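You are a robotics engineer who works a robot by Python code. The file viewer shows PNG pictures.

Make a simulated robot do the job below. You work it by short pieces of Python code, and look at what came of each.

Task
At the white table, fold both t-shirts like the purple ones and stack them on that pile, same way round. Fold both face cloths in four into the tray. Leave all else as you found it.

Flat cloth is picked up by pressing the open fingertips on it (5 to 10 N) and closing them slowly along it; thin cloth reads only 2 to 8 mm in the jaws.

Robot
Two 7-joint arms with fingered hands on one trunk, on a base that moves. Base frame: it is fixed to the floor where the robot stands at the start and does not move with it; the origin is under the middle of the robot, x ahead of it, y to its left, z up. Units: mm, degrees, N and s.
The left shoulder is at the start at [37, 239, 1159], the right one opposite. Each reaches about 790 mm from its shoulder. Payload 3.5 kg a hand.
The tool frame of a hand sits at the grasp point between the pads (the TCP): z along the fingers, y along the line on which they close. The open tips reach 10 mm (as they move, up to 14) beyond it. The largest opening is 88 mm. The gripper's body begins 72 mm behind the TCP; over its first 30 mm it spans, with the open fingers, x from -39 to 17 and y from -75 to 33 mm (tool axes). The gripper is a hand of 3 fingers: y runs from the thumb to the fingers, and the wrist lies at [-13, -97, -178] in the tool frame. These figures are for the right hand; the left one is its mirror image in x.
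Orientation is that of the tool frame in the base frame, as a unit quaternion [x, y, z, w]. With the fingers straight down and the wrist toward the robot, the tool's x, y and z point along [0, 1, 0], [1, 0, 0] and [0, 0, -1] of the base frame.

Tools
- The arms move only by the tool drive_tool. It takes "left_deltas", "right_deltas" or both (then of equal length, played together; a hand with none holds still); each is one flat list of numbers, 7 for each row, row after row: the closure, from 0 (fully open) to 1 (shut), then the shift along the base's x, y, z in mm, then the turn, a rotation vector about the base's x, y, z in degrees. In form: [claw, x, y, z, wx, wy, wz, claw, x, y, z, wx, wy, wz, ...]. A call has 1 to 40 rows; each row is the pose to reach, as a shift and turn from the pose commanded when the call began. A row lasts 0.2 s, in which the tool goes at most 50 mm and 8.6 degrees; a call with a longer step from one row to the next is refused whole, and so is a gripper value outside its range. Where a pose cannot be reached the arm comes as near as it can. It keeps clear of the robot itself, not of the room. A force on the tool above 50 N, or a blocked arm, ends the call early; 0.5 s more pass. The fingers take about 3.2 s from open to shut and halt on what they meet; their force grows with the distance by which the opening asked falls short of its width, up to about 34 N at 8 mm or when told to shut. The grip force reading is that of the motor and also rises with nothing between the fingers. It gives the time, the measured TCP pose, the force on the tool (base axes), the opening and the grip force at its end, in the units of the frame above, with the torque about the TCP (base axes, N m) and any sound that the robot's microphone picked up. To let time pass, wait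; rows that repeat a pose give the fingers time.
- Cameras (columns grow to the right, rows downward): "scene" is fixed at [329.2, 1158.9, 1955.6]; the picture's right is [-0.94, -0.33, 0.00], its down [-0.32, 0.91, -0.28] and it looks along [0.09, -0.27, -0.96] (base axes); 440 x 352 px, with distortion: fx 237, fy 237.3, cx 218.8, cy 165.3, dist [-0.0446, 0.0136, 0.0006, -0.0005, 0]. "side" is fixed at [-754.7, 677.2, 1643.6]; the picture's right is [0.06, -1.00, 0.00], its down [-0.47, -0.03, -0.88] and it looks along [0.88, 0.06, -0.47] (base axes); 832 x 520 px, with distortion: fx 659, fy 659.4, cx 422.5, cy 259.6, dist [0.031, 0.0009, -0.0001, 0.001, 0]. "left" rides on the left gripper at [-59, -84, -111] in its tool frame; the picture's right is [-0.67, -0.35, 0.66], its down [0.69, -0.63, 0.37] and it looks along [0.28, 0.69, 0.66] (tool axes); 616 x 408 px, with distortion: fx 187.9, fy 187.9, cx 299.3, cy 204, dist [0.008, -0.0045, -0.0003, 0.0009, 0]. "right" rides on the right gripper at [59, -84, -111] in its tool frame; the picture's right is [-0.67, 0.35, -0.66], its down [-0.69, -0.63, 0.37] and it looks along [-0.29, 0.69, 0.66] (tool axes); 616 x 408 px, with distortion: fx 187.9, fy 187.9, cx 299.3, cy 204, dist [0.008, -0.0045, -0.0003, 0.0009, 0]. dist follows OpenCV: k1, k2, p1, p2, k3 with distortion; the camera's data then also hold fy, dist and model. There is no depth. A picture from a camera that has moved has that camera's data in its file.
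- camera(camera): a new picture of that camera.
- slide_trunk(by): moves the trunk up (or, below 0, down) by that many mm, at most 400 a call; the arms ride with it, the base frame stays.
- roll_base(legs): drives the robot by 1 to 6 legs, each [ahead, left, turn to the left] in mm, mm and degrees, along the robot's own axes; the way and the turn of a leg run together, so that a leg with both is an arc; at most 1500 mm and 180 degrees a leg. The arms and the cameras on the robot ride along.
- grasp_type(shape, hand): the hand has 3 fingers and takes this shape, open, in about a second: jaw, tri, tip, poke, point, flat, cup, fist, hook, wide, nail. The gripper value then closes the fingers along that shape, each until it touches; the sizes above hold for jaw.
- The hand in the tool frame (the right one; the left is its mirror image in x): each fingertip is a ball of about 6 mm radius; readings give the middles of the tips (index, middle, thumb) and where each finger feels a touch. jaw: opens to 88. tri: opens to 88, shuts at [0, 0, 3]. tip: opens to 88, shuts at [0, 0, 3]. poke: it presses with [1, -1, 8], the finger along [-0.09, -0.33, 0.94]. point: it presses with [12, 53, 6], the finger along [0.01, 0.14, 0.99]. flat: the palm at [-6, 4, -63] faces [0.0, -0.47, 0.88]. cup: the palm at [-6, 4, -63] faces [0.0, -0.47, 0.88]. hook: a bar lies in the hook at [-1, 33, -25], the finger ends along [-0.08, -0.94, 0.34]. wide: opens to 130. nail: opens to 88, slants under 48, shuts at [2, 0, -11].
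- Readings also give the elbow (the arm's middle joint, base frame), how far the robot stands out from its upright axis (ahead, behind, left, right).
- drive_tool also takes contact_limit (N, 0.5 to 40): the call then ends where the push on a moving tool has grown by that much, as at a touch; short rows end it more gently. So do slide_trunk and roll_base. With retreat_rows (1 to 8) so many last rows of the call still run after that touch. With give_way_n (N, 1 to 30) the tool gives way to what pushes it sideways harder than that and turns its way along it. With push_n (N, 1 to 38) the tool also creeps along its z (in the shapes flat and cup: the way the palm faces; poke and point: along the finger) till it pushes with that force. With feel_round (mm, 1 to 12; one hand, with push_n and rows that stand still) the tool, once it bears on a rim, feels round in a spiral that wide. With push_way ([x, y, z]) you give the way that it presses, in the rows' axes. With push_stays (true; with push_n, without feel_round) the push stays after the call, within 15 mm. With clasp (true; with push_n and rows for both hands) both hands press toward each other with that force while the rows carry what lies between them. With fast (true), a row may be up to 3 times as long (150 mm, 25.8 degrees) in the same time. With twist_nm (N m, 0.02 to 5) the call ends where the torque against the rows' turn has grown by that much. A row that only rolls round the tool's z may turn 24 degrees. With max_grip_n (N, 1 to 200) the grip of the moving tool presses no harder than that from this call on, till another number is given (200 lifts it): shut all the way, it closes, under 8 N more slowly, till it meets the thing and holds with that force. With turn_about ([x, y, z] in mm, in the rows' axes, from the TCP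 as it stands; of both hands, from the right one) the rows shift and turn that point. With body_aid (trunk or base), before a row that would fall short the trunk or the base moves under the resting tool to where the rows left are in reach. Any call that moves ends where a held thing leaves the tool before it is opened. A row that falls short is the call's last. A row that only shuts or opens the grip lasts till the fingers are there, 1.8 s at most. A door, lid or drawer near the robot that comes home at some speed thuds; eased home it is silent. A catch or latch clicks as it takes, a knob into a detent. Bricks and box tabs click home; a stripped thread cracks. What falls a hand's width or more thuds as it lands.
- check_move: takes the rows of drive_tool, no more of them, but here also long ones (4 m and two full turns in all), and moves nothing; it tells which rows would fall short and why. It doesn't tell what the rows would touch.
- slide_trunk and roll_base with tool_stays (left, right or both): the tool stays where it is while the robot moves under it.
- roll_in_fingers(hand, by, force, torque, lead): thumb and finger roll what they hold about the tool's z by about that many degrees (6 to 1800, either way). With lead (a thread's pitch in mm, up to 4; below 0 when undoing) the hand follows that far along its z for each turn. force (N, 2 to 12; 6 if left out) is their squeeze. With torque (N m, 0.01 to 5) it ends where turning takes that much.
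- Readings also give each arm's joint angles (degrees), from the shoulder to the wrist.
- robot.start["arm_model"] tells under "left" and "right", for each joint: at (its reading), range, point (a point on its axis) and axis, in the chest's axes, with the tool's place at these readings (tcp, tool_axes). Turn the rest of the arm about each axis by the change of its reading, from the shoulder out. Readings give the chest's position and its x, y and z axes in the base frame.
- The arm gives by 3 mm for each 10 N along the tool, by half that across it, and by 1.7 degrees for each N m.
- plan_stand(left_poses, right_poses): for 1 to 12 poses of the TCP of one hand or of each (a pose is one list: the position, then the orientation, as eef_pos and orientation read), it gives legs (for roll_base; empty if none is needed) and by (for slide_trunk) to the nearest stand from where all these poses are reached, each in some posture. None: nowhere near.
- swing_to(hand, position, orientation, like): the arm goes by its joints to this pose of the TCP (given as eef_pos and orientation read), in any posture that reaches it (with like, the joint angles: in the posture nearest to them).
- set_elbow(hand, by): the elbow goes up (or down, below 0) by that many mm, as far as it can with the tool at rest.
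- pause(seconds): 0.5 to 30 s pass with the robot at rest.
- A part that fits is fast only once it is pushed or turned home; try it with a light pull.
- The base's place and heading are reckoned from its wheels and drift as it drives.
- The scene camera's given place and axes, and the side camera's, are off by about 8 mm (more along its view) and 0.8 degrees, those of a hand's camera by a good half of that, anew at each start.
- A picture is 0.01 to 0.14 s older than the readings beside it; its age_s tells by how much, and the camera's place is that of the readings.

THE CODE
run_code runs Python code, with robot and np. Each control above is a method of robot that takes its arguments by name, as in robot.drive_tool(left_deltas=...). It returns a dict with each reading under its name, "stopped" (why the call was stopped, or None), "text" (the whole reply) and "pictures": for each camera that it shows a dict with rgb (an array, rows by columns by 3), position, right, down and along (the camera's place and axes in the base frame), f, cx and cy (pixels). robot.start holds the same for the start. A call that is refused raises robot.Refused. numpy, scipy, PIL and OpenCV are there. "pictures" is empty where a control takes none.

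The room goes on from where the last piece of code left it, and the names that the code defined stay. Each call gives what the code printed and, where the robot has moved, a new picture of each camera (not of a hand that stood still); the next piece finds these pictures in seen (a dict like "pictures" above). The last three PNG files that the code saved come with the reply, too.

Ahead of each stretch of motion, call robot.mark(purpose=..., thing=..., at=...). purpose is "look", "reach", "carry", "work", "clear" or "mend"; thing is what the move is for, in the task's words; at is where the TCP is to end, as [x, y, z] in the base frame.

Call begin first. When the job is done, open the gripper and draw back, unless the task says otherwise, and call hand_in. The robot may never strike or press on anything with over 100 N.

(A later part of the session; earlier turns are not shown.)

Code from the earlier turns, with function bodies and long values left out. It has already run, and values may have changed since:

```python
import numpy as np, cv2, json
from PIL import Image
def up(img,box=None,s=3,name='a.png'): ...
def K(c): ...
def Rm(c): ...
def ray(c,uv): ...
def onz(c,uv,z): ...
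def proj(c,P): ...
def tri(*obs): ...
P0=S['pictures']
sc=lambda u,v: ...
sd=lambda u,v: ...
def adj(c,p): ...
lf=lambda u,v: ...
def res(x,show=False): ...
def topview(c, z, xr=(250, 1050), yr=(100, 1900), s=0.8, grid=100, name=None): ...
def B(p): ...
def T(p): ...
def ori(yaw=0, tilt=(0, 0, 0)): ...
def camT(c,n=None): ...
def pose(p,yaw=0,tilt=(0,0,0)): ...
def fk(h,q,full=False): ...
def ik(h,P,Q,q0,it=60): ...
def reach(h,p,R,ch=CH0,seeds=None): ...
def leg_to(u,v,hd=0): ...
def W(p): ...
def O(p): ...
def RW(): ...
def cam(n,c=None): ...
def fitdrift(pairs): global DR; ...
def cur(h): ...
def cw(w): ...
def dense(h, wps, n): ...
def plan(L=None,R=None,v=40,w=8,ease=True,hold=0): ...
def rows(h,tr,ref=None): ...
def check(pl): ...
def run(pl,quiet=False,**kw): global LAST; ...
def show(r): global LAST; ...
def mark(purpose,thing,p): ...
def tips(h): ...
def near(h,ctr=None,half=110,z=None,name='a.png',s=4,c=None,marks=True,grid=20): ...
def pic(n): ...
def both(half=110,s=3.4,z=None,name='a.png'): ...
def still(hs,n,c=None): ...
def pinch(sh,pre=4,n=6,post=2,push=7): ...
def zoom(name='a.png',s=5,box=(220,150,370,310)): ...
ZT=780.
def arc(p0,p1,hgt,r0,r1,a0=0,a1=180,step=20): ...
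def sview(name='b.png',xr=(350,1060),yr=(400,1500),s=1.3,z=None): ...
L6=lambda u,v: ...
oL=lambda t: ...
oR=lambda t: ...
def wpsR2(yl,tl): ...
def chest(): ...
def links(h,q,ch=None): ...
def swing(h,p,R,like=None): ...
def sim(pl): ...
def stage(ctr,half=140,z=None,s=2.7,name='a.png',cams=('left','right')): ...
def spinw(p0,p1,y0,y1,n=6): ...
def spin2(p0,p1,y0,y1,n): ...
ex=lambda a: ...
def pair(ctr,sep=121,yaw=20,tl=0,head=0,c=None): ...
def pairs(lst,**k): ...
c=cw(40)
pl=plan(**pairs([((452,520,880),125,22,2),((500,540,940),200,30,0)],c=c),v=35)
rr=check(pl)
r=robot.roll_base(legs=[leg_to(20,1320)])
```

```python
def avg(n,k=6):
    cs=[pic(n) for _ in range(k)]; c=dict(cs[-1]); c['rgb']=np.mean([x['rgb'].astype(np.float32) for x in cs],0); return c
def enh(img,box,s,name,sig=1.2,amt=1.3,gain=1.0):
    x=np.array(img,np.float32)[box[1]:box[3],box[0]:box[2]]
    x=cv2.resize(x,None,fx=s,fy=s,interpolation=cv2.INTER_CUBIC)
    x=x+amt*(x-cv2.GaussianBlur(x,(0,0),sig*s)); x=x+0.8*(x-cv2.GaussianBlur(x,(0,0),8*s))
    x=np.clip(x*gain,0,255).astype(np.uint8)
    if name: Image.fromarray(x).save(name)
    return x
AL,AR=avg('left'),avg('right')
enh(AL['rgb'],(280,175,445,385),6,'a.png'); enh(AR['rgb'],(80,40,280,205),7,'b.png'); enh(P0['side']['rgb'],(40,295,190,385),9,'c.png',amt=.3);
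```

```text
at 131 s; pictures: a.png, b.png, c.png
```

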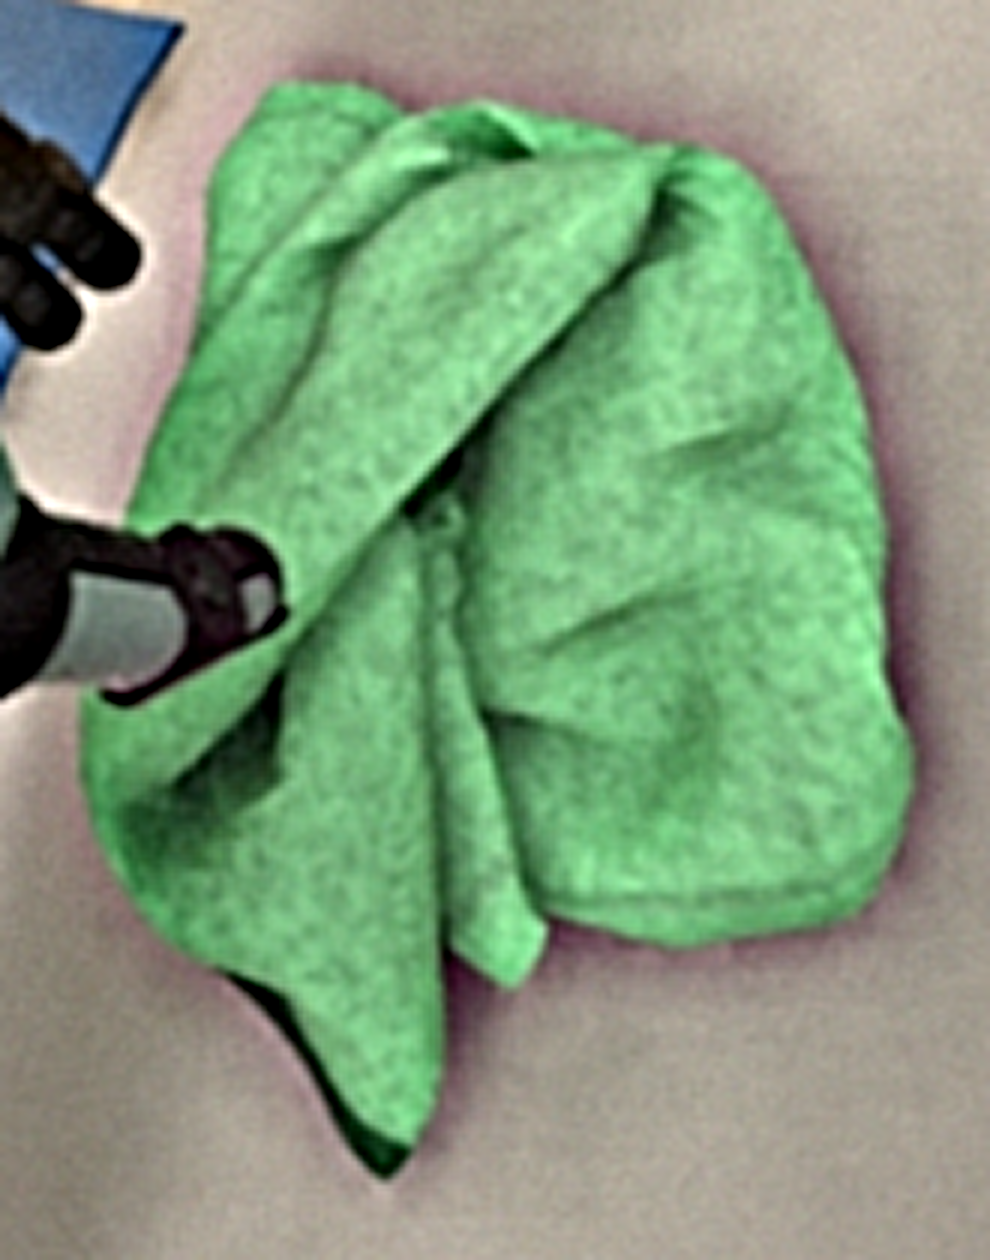

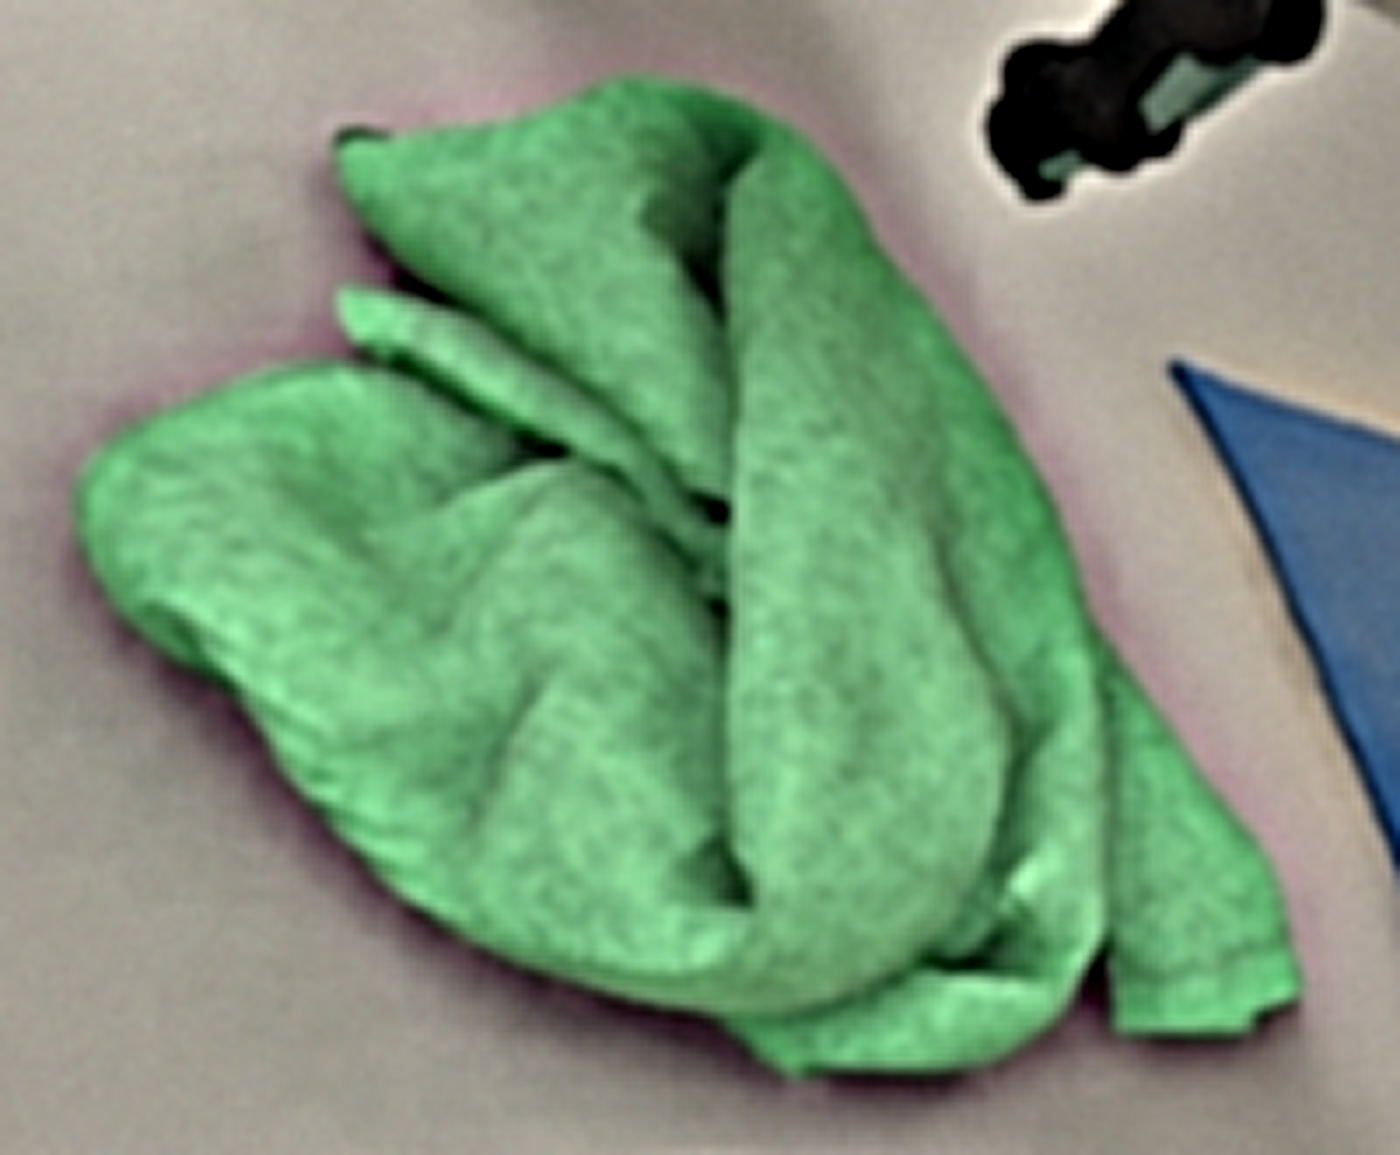

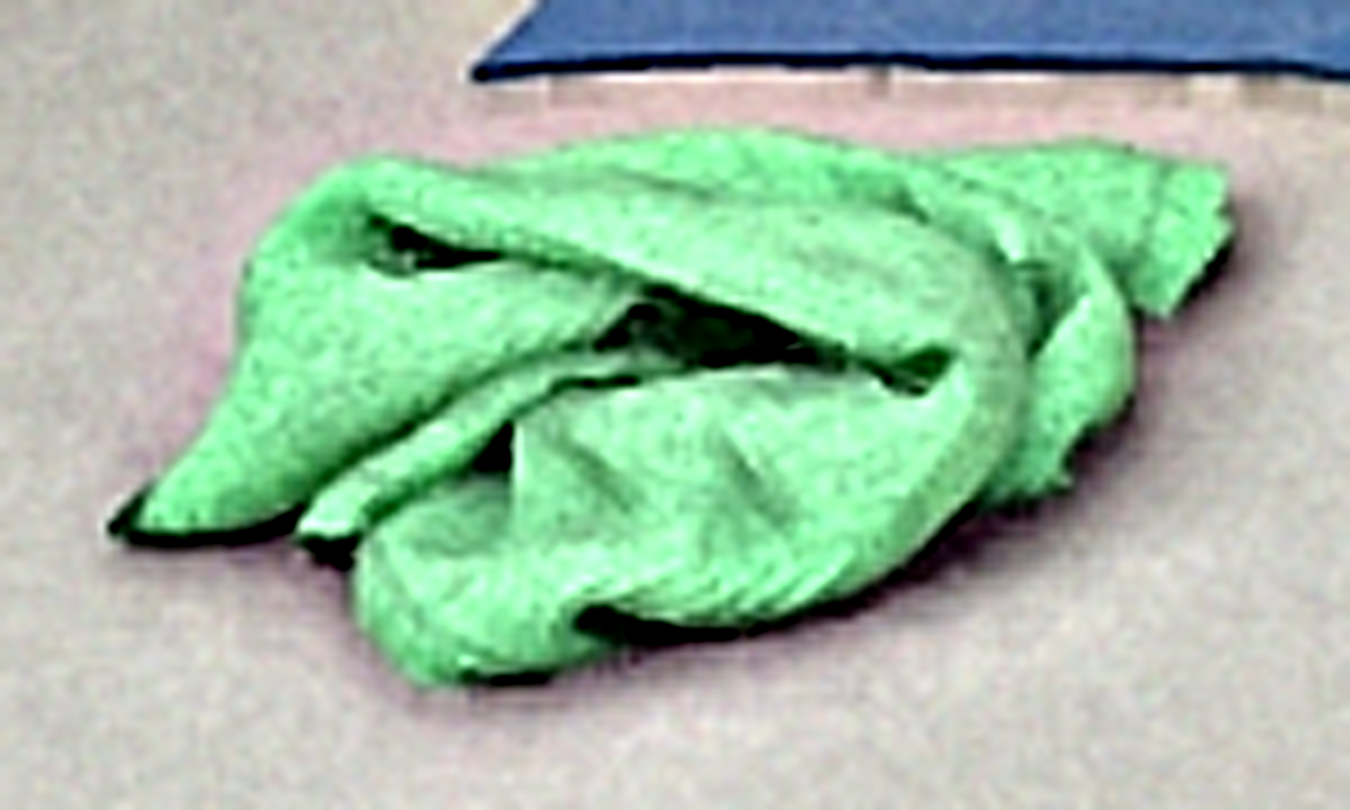

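```python
c=cw(42)
mark('reach','green t-shirt',(641,1287,835))
pl=plan(L=[((528,1460,915),ori(-38),c),((527,1481,850),ori(-41),c)],R=[((615,1260,900),ori(65),c),((641,1287,840),ori(80),c)],v=40); rr=check(pl); sim(pl)
if 'every row' in rr['text']:
    r=run(pl); both(z=ZT+12)
    enh(avg('left',4)['rgb'],(200,130,460,400),4.5,'b.png',amt=.8); enh(avg('right',4)['rgb'],(120,110,400,360),4.5,'c.png',amt=.8)
```

```text
8 rows: every row is in reach
left fingertips at the last pose, as now bent (base frame): [[382.0, 1514.0, 847.0], [390.0, 1525.0, 847.0], [342.0, 1548.0, 848.0]]
right fingertips at the last pose, as now bent (base frame): [[495.0, 1379.0, 837.0], [509.0, 1378.0, 837.0], [497.0, 1325.0, 838.0]]
left lowest elbow [ 334.8 1776.  1158.5] lowest wrist 984 err 0 end q [ 118.   79. -112.  127.   75.  -37.   56.] end elbow [ 334.8 1776.  1158.5]
right lowest elbow [426.9 995.1 988.6] lowest wrist 974 err 0 end q [ 84.  40. -54.  75. 116. -78. -13.] end elbow [426.9 995.1 988.6]
t 133.7 stopped None
left uvz [ 527.6 1481.9  850.2] yaw -41 zdir [-0.0, -0.01, -1.0] w 40.5 gf 0.1 F [0.2, 1.2, 2.1] elb [ 331.6 1779.5 1158. ] q [118, 79, -112, 127, 75, -37, 57]
right uvz [ 641.5 1288.   840.3] yaw 80 zdir [0.0, 0.01, -1.0] w 41.5 gf 0.1 F [1.5, 1.7, -1.8] elb [423.6 994.1 990. ] q [83, 40, -53, 76, 116, -78, -12]
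base uv [  35.4 1325.7] head -0.3 chest [  88.  1328.9 1050.6] [-136.0, 319.0]
  | left joints allow a turn about the tool's z of: [0.0, -120.0] | right joints allow a turn about the tool's z of: [160.0, -50.0] | stops so far: 1
at 134 s; pictures: scene, right, left, side, a.png, b.png, c.png
```

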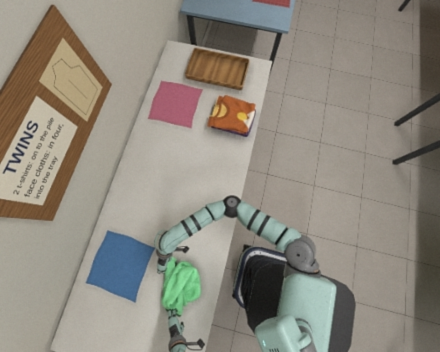

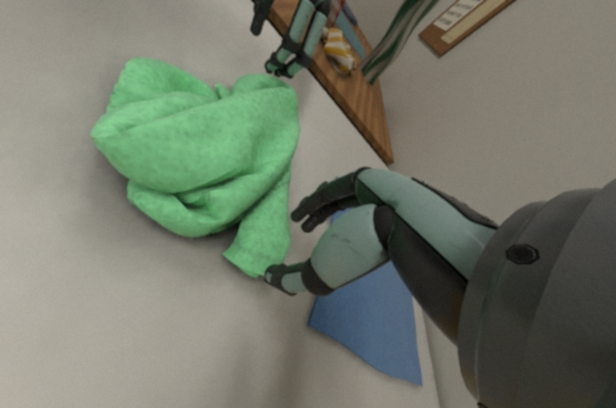

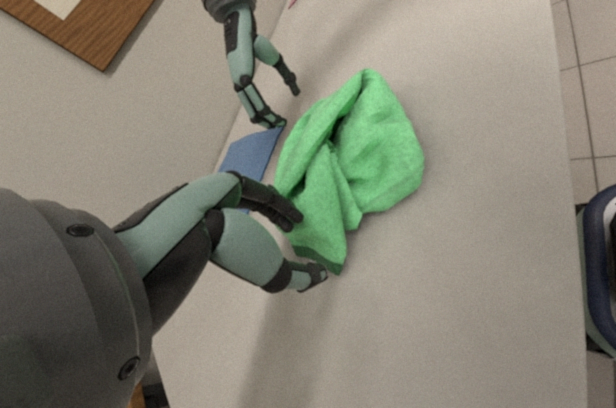

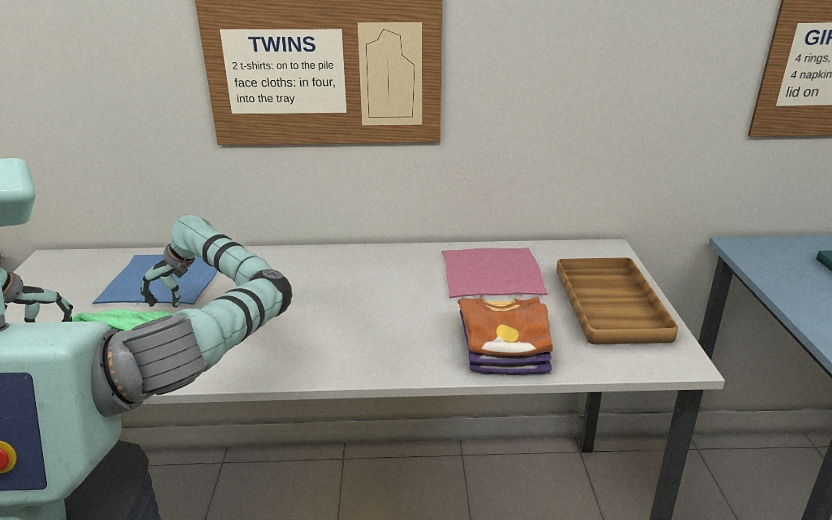

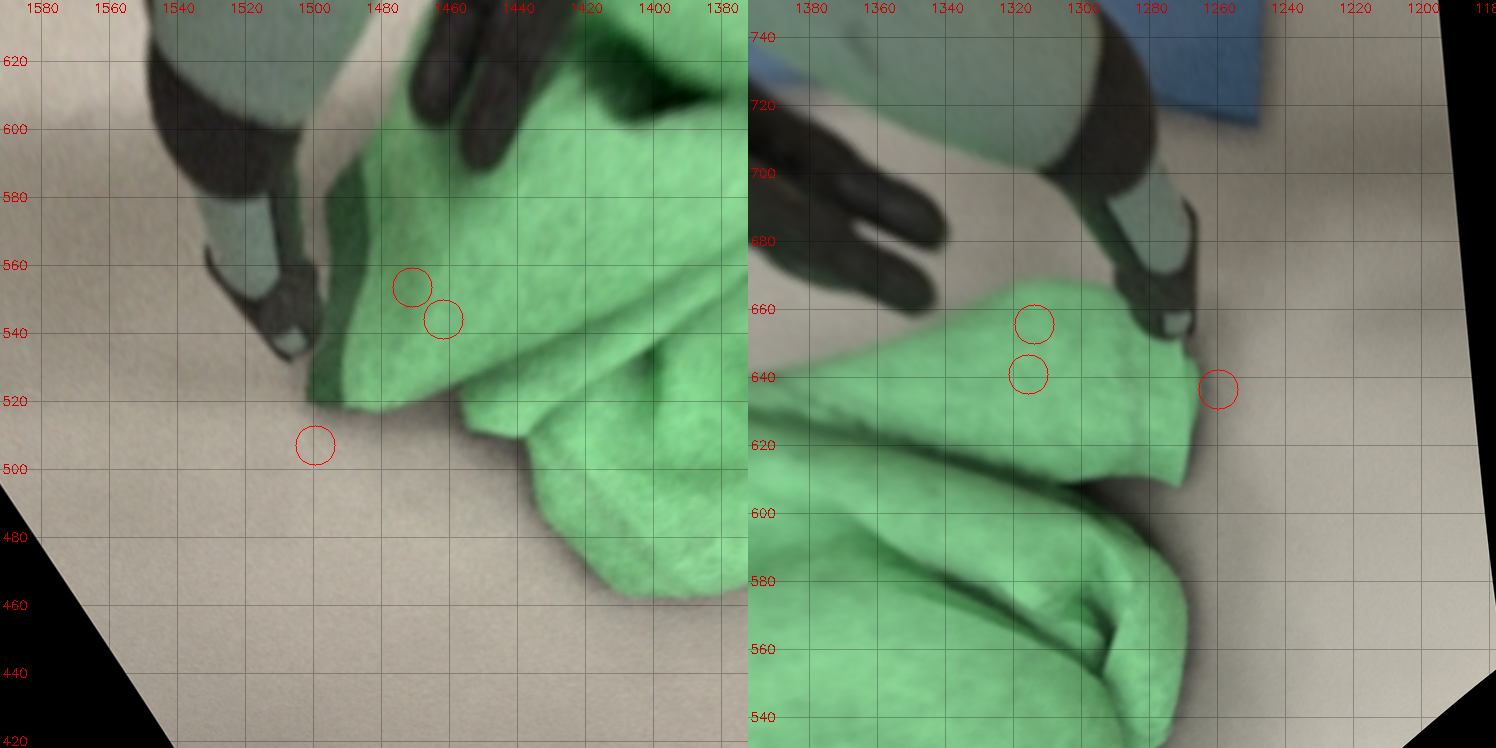

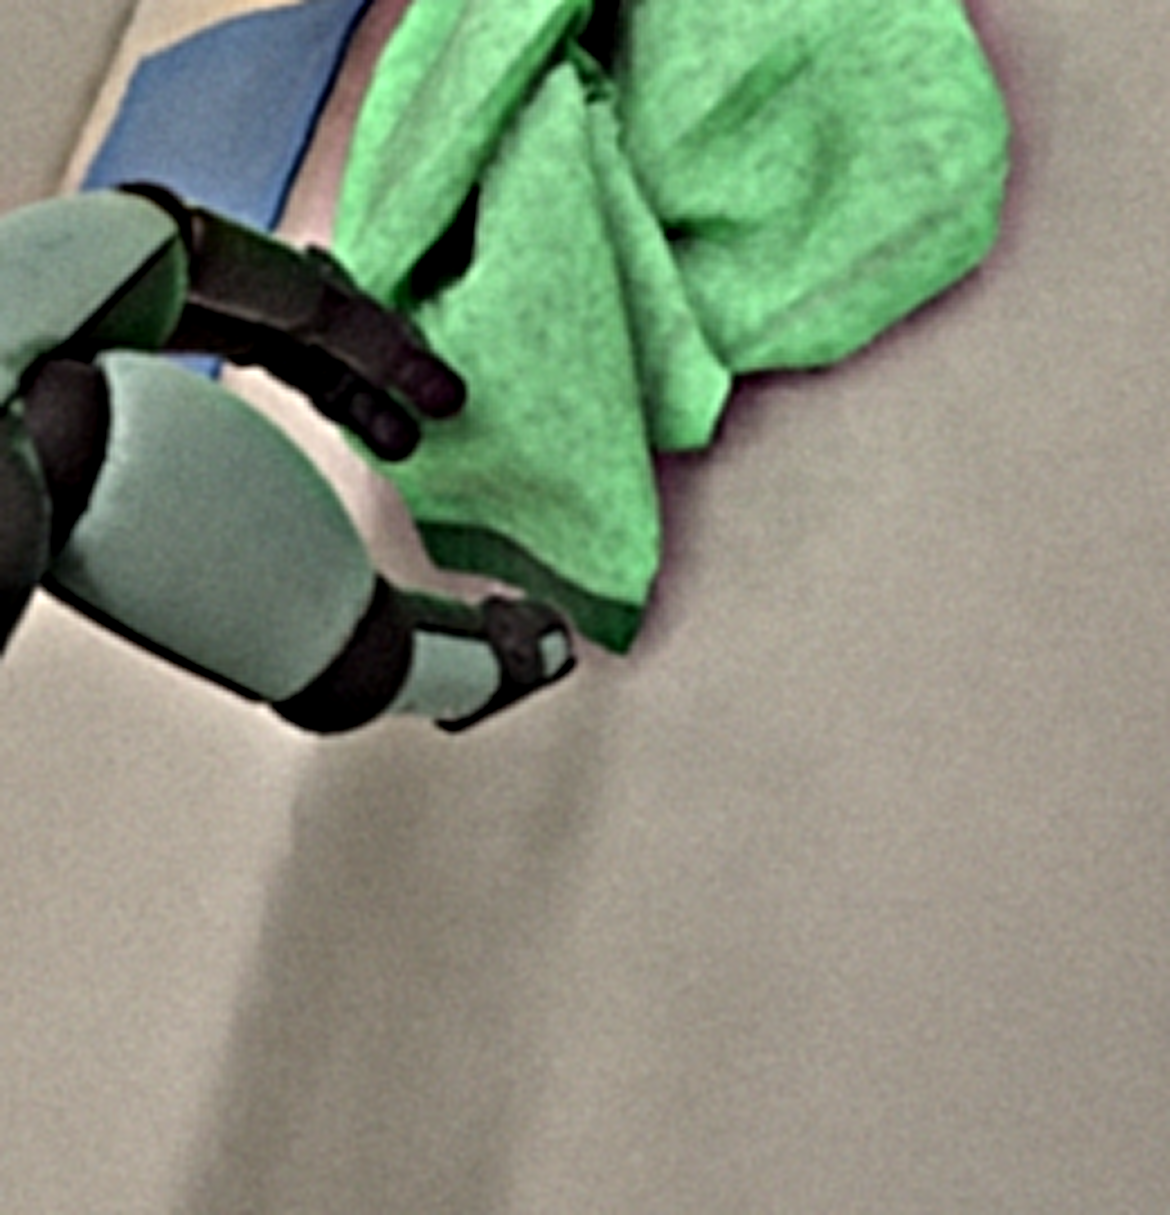

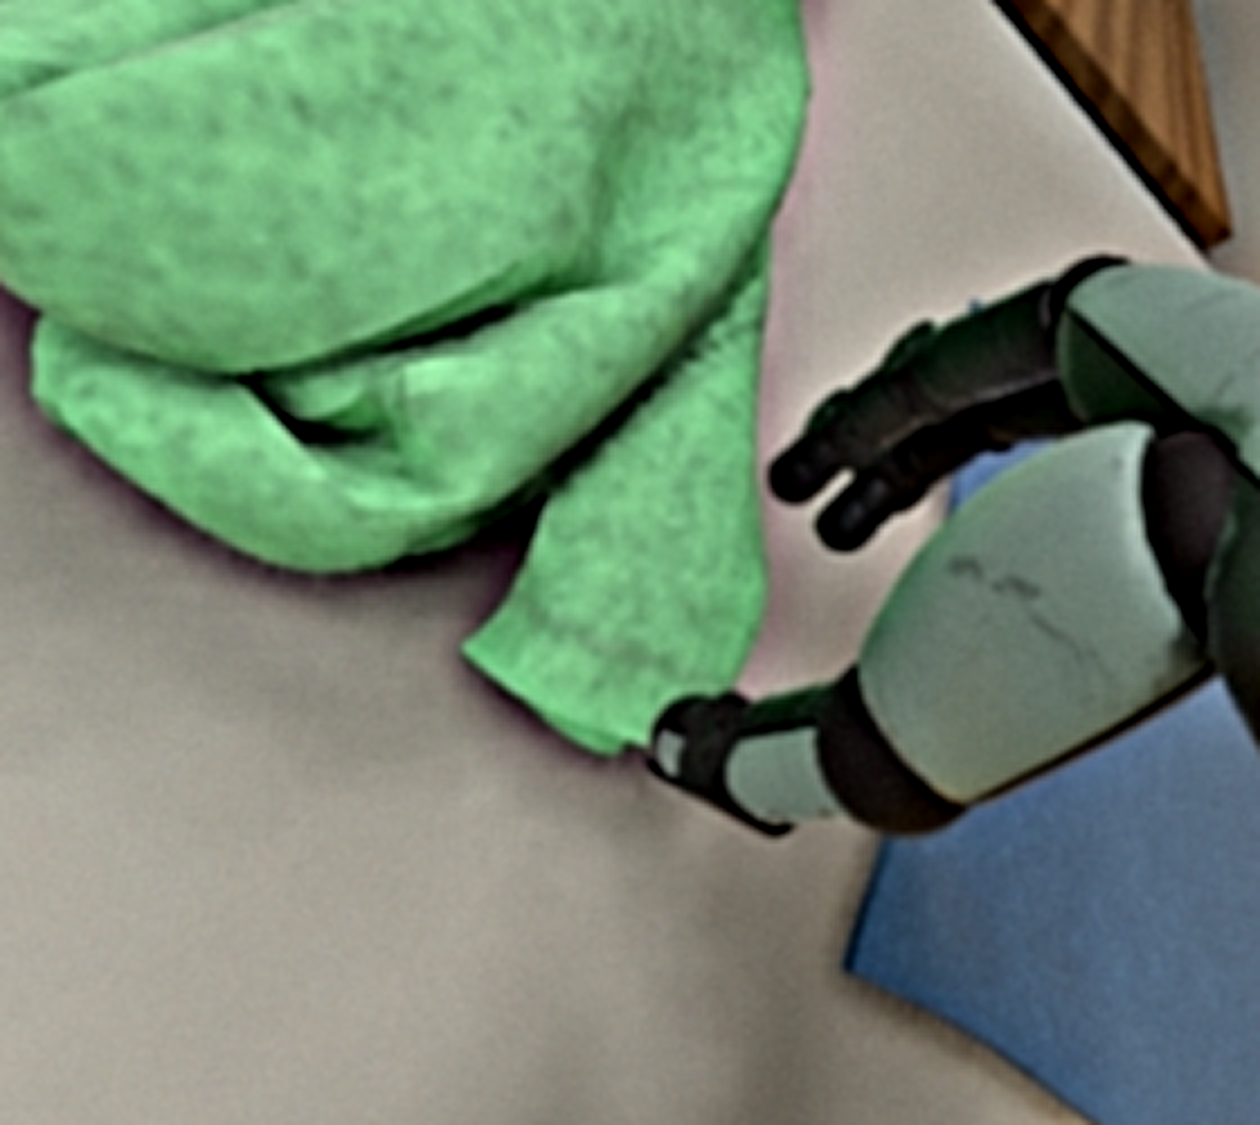

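```python
mark('reach','green t-shirt',(639,1292,792))
run(plan(L=[((532,1485,796),None)],R=[((639,1292,796),None)],v=25),quiet=True)
r=pinch({'left':(5,-5),'right':(1,8)},pre=4,n=8,push=6); print(tips('left'),tips('right')); zoom(box=(200,120,420,330),s=3.4)
```

```text
t 140.0 stopped None
left uvz [ 536.4 1479.4  792.4] yaw -41 zdir [-0.0, -0.01, -1.0] w 0.0 gf 0.0 F [1.4, 1.4, 9.6] elb [ 355.  1772.8 1119. ] q [106, 74, -109, 123, 61, -35, 64]
right uvz [ 640.1 1299.5  791.3] yaw 80 zdir [0.01, 0.0, -1.0] w 10.9 gf 12.2 F [1.0, 0.8, 6.1] elb [ 420.1 1007.5  962. ] q [79, 36, -54, 73, 111, -74, -16]
base uv [  35.4 1325.7] head -0.3 chest [  86.3 1328.6 1050.8] [-136.0, 319.0]
  | left joints allow a turn about the tool's z of: [10.0, -80.0] | right joints allow a turn about the tool's z of: [140.0, -50.0] | stops so far: 1
[[ 536.5 1473.1  788.9]
 [ 546.  1483.6  788.2]
 [ 534.1 1483.1  789.3]] [[ 636.2 1307.8  788.9]
 [ 650.9 1305.5  789.2]
 [ 637.7 1295.1  791.4]]
at 141 s; pictures: scene, right, left, side, a.png
```

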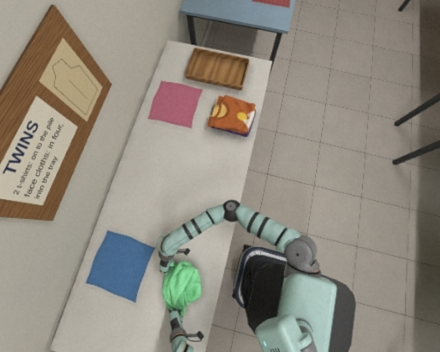

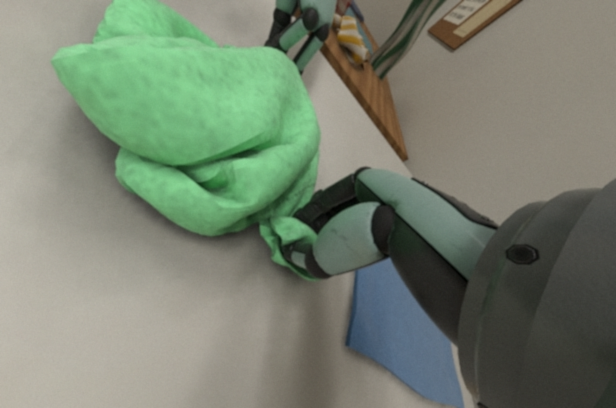

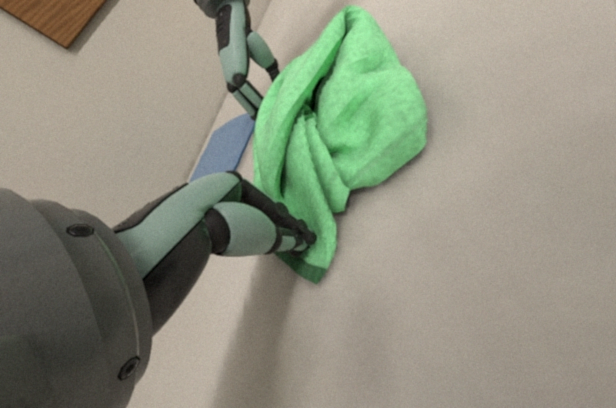

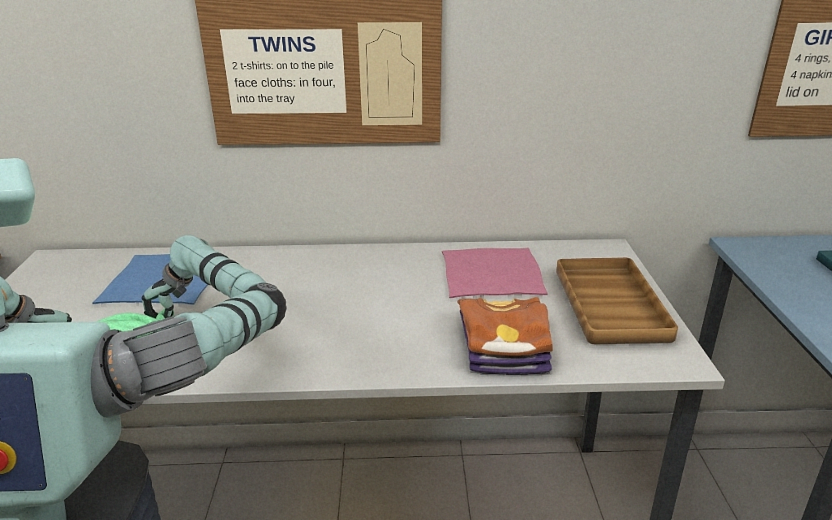

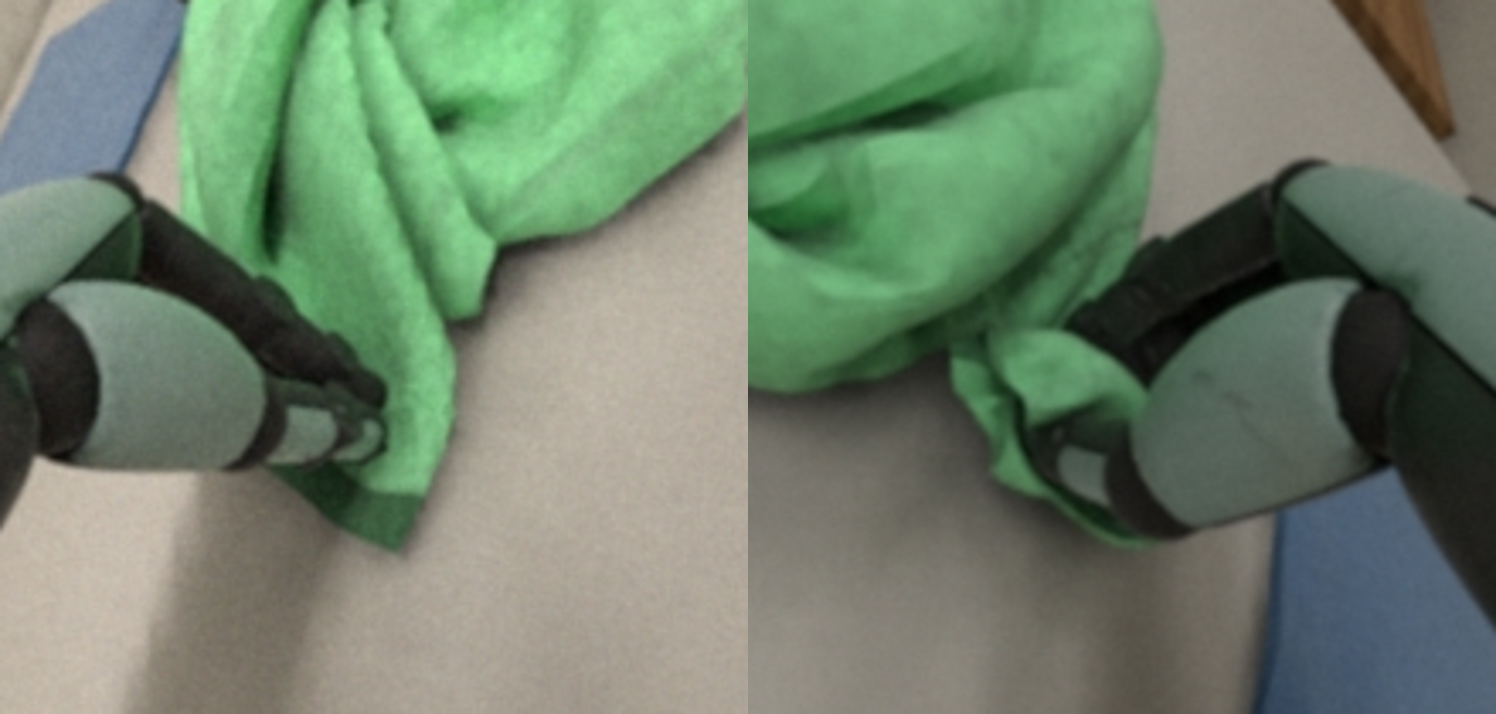

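```python
mark('mend','green t-shirt',(531,1486,815))
c=cw(38)
pl=plan(L=[((535,1481,812),ori(-41)*ex(-3),1.),((531,1486,818),ori(-41)*ex(-7),c)],v=15,hold=4); rr=check(pl)
if 'every row' in rr['text']:
    r=run(pl); near('left',c=pic('left'),z=ZT+6); print(tips('left'))
```

```text
7 rows: every row is in reach
left fingertips at the last pose, as now bent (base frame): [[364.0, 1535.0, 813.0], [373.0, 1544.0, 811.0], [370.0, 1538.0, 814.0]]
t 142.6 stopped None
left uvz [ 530.6 1486.9  815.6] yaw -41 zdir [0.09, -0.08, -0.99] w 36.9 gf 0.0 F [0.6, 0.5, 0.8] elb [ 326.6 1798.1 1116. ] q [103, 81, -104, 128, 52, -33, 67]
right uvz [ 640.2 1299.9  791.3] yaw 80 zdir [0.01, 0.0, -1.0] w 10.9 gf 11.8 F [0.4, 0.2, 5.9] elb [ 420.1 1007.5  962. ] q [79, 36, -54, 73, 111, -74, -16]
base uv [  35.4 1325.7] head -0.3 chest [  86.9 1329.  1050.6] [-136.0, 319.0]
  | left joints allow a turn about the tool's z of: [10.0, -70.0] | stops so far: 1
[[ 546.6 1466.9  816.2]
 [ 555.9 1476.8  815.6]
 [ 512.2 1503.3  811.1]]
at 143 s; pictures: scene, left, side, a.png
```

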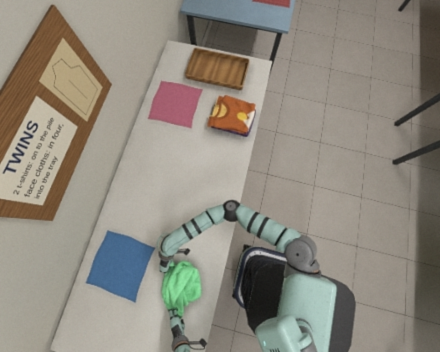

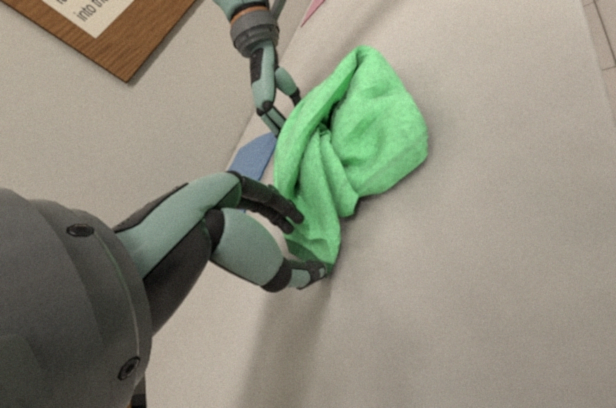

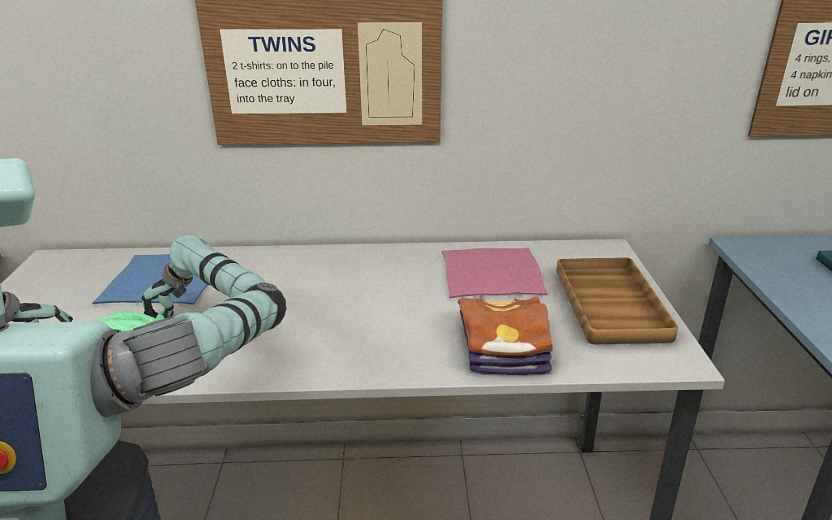

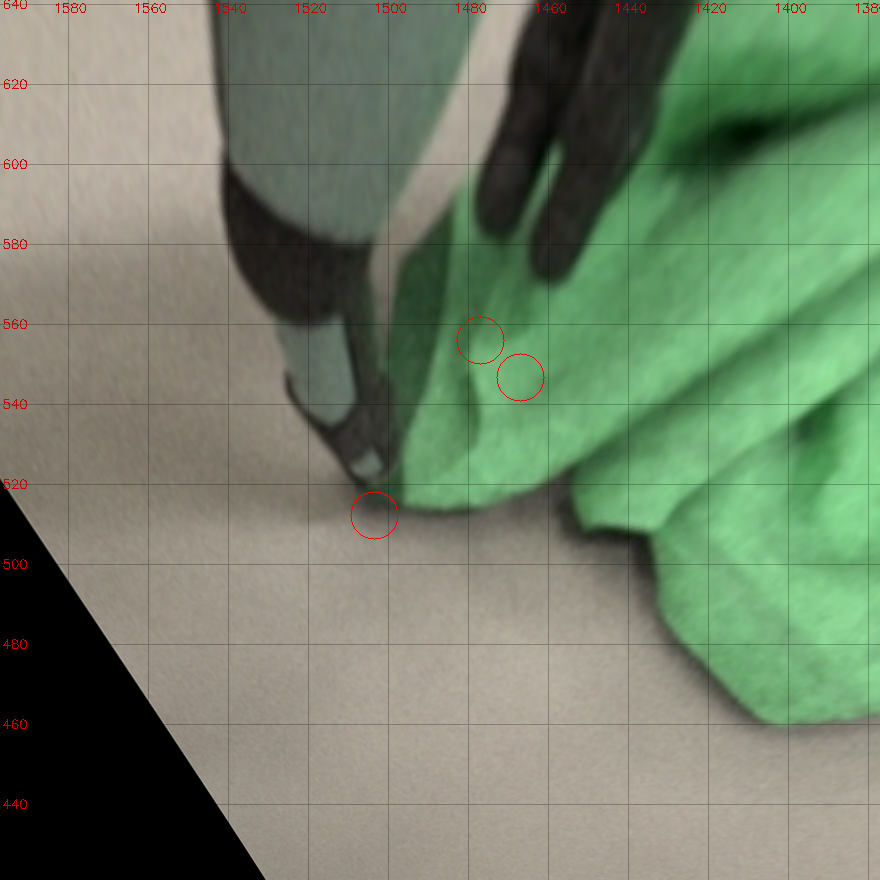

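```python
mark('mend','green t-shirt',(541,1480,792))
run(plan(L=[((541,1480,796),ori(-41)*ex(-3.5))],v=25),quiet=True)
r=pinch({'left':(4,-4)},pre=5,n=8,push=8); print(tips('left')); zoom(box=(200,120,420,330),s=3.4)
```

```text
t 148.2 stopped None
left uvz [ 545.6 1476.   790.4] yaw -41 zdir [0.05, -0.04, -1.0] w 10.4 gf 11.9 F [1.7, 2.5, 7.4] elb [ 353.5 1778.  1105.1] q [102, 74, -105, 122, 54, -34, 67]
right uvz [ 640.1 1299.7  791.4] yaw 80 zdir [0.01, 0.0, -1.0] w 10.9 gf 11.8 F [1.0, 0.4, 5.9] elb [ 420.1 1007.5  962. ] q [79, 36, -54, 73, 111, -74, -16]
base uv [  35.4 1325.7] head -0.3 chest [  86.5 1328.8 1050.7] [-136.0, 319.0]
  | left joints allow a turn about the tool's z of: [10.0, -80.0] | stops so far: 1
[[ 548.2 1465.8  789.1]
 [ 559.2 1477.5  788.6]
 [ 541.7 1479.   790.5]]
at 148 s; pictures: scene, left, side, a.png
```

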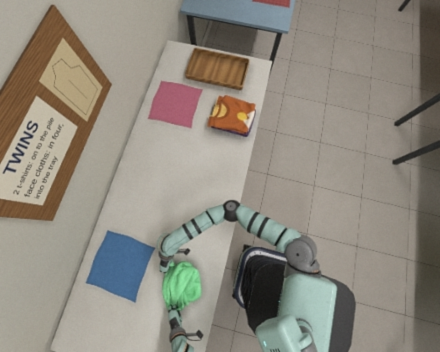

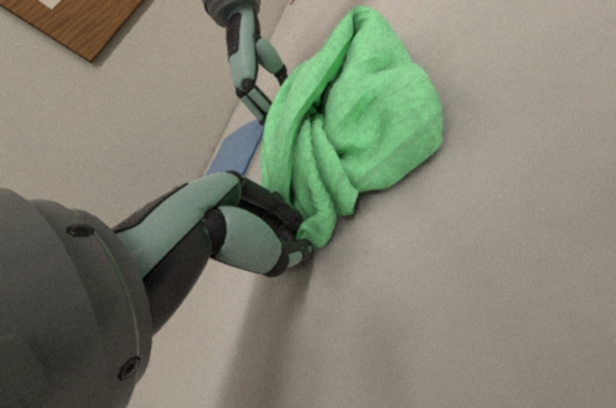

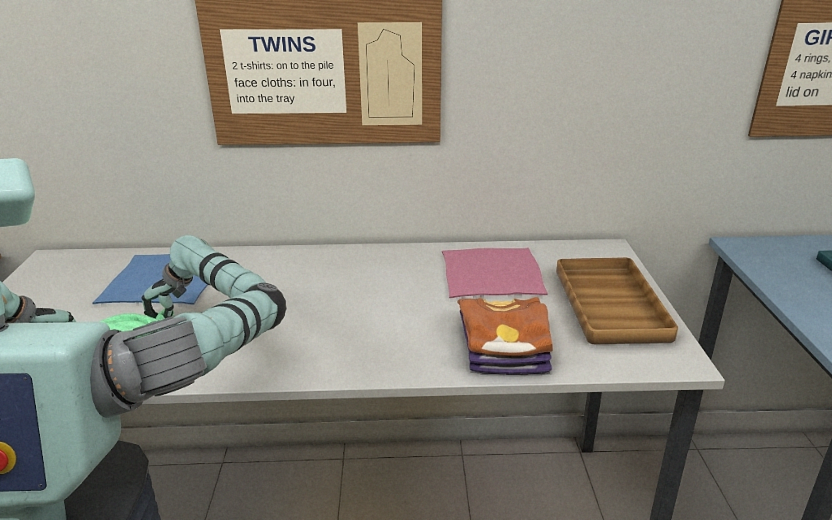

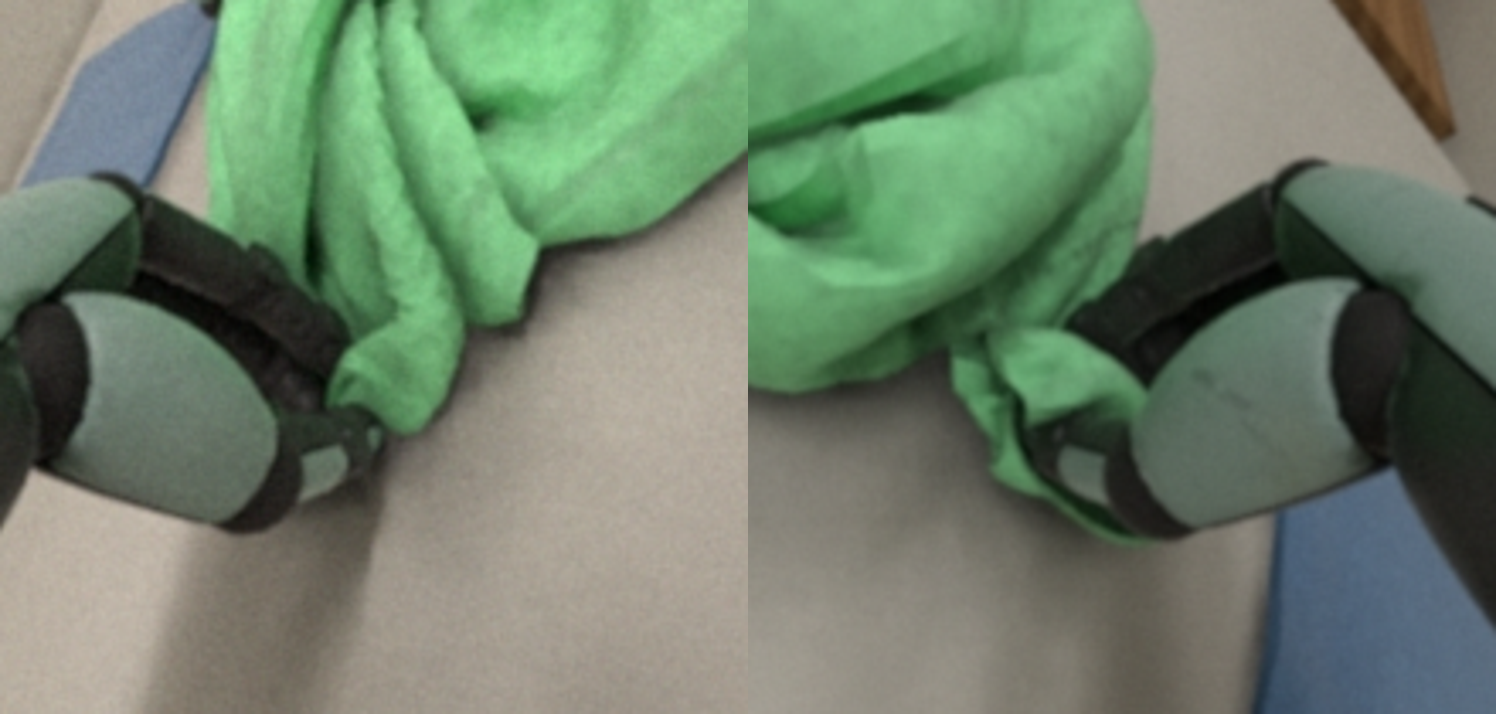

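```python
mark('work','green t-shirt',(600,1180,1240))
pl=plan(L=[((555,1475,900),ori(-45)),((575,1445,1080),ori(-50,(0,-8,0))),((590,1390,1240),ori(-55,(0,-18,0)))],
        R=[((625,1285,900),ori(72)),((605,1245,1080),ori(62,(0,-8,0))),((590,1180,1240),ori(55,(0,-18,0)))],v=35); rr=check(pl); sim(pl)
def views():
    up(pic('side')['rgb'],(0,40,400,400),3,'a.png'); up(pic('scene')['rgb'],(90,150,290,350),5,'b.png')
if 'every row' in rr['text']:
    r=run(pl); views()
```

```text
15 rows: every row is in reach
left fingertips at the last pose, as now bent (base frame): [[439.0, 1437.0, 1235.0], [449.0, 1447.0, 1239.0], [434.0, 1451.0, 1236.0]]
right fingertips at the last pose, as now bent (base frame): [[460.0, 1249.0, 1235.0], [471.0, 1242.0, 1238.0], [457.0, 1236.0, 1235.0]]
left lowest elbow [ 353.  1774.3 1120.2] lowest wrist 937 err 0 end q [152.  62. -96.  82. 141. -71.  15.] end elbow [ 318.  1678.8 1287.4]
right lowest elbow [ 422.4 1002.3  969.1] lowest wrist 942 err 0 end q [ 122.   66.  -48.   83.  131. -101.   25.] end elbow [ 361.9  929.9 1197.5]
t 152.3 stopped None
left uvz [ 590.1 1389.7 1236.6] yaw -56 zdir [0.3, 0.0, -0.95] w 10.4 gf 12.3 F [1.0, 0.2, 2.2] elb [ 323.5 1681.7 1279. ] q [149, 62, -90, 82, 139, -74, 18]
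right uvz [ 589.8 1179.5 1236. ] yaw 56 zdir [0.3, -0.0, -0.95] w 9.4 gf 11.9 F [0.9, 0.4, -1.2] elb [ 359.9  929.8 1196. ] q [121, 66, -48, 84, 132, -102, 26]
base uv [  35.4 1325.7] head -0.3 chest [  88.3 1328.1 1049.6] [-136.0, 319.0]
  | left joints allow a turn about the tool's z of: [50.0, -130.0] | right joints allow a turn about the tool's z of: [140.0, -40.0] | stops so far: 1
at 154 s; pictures: scene, right, left, side, a.png, b.png
```

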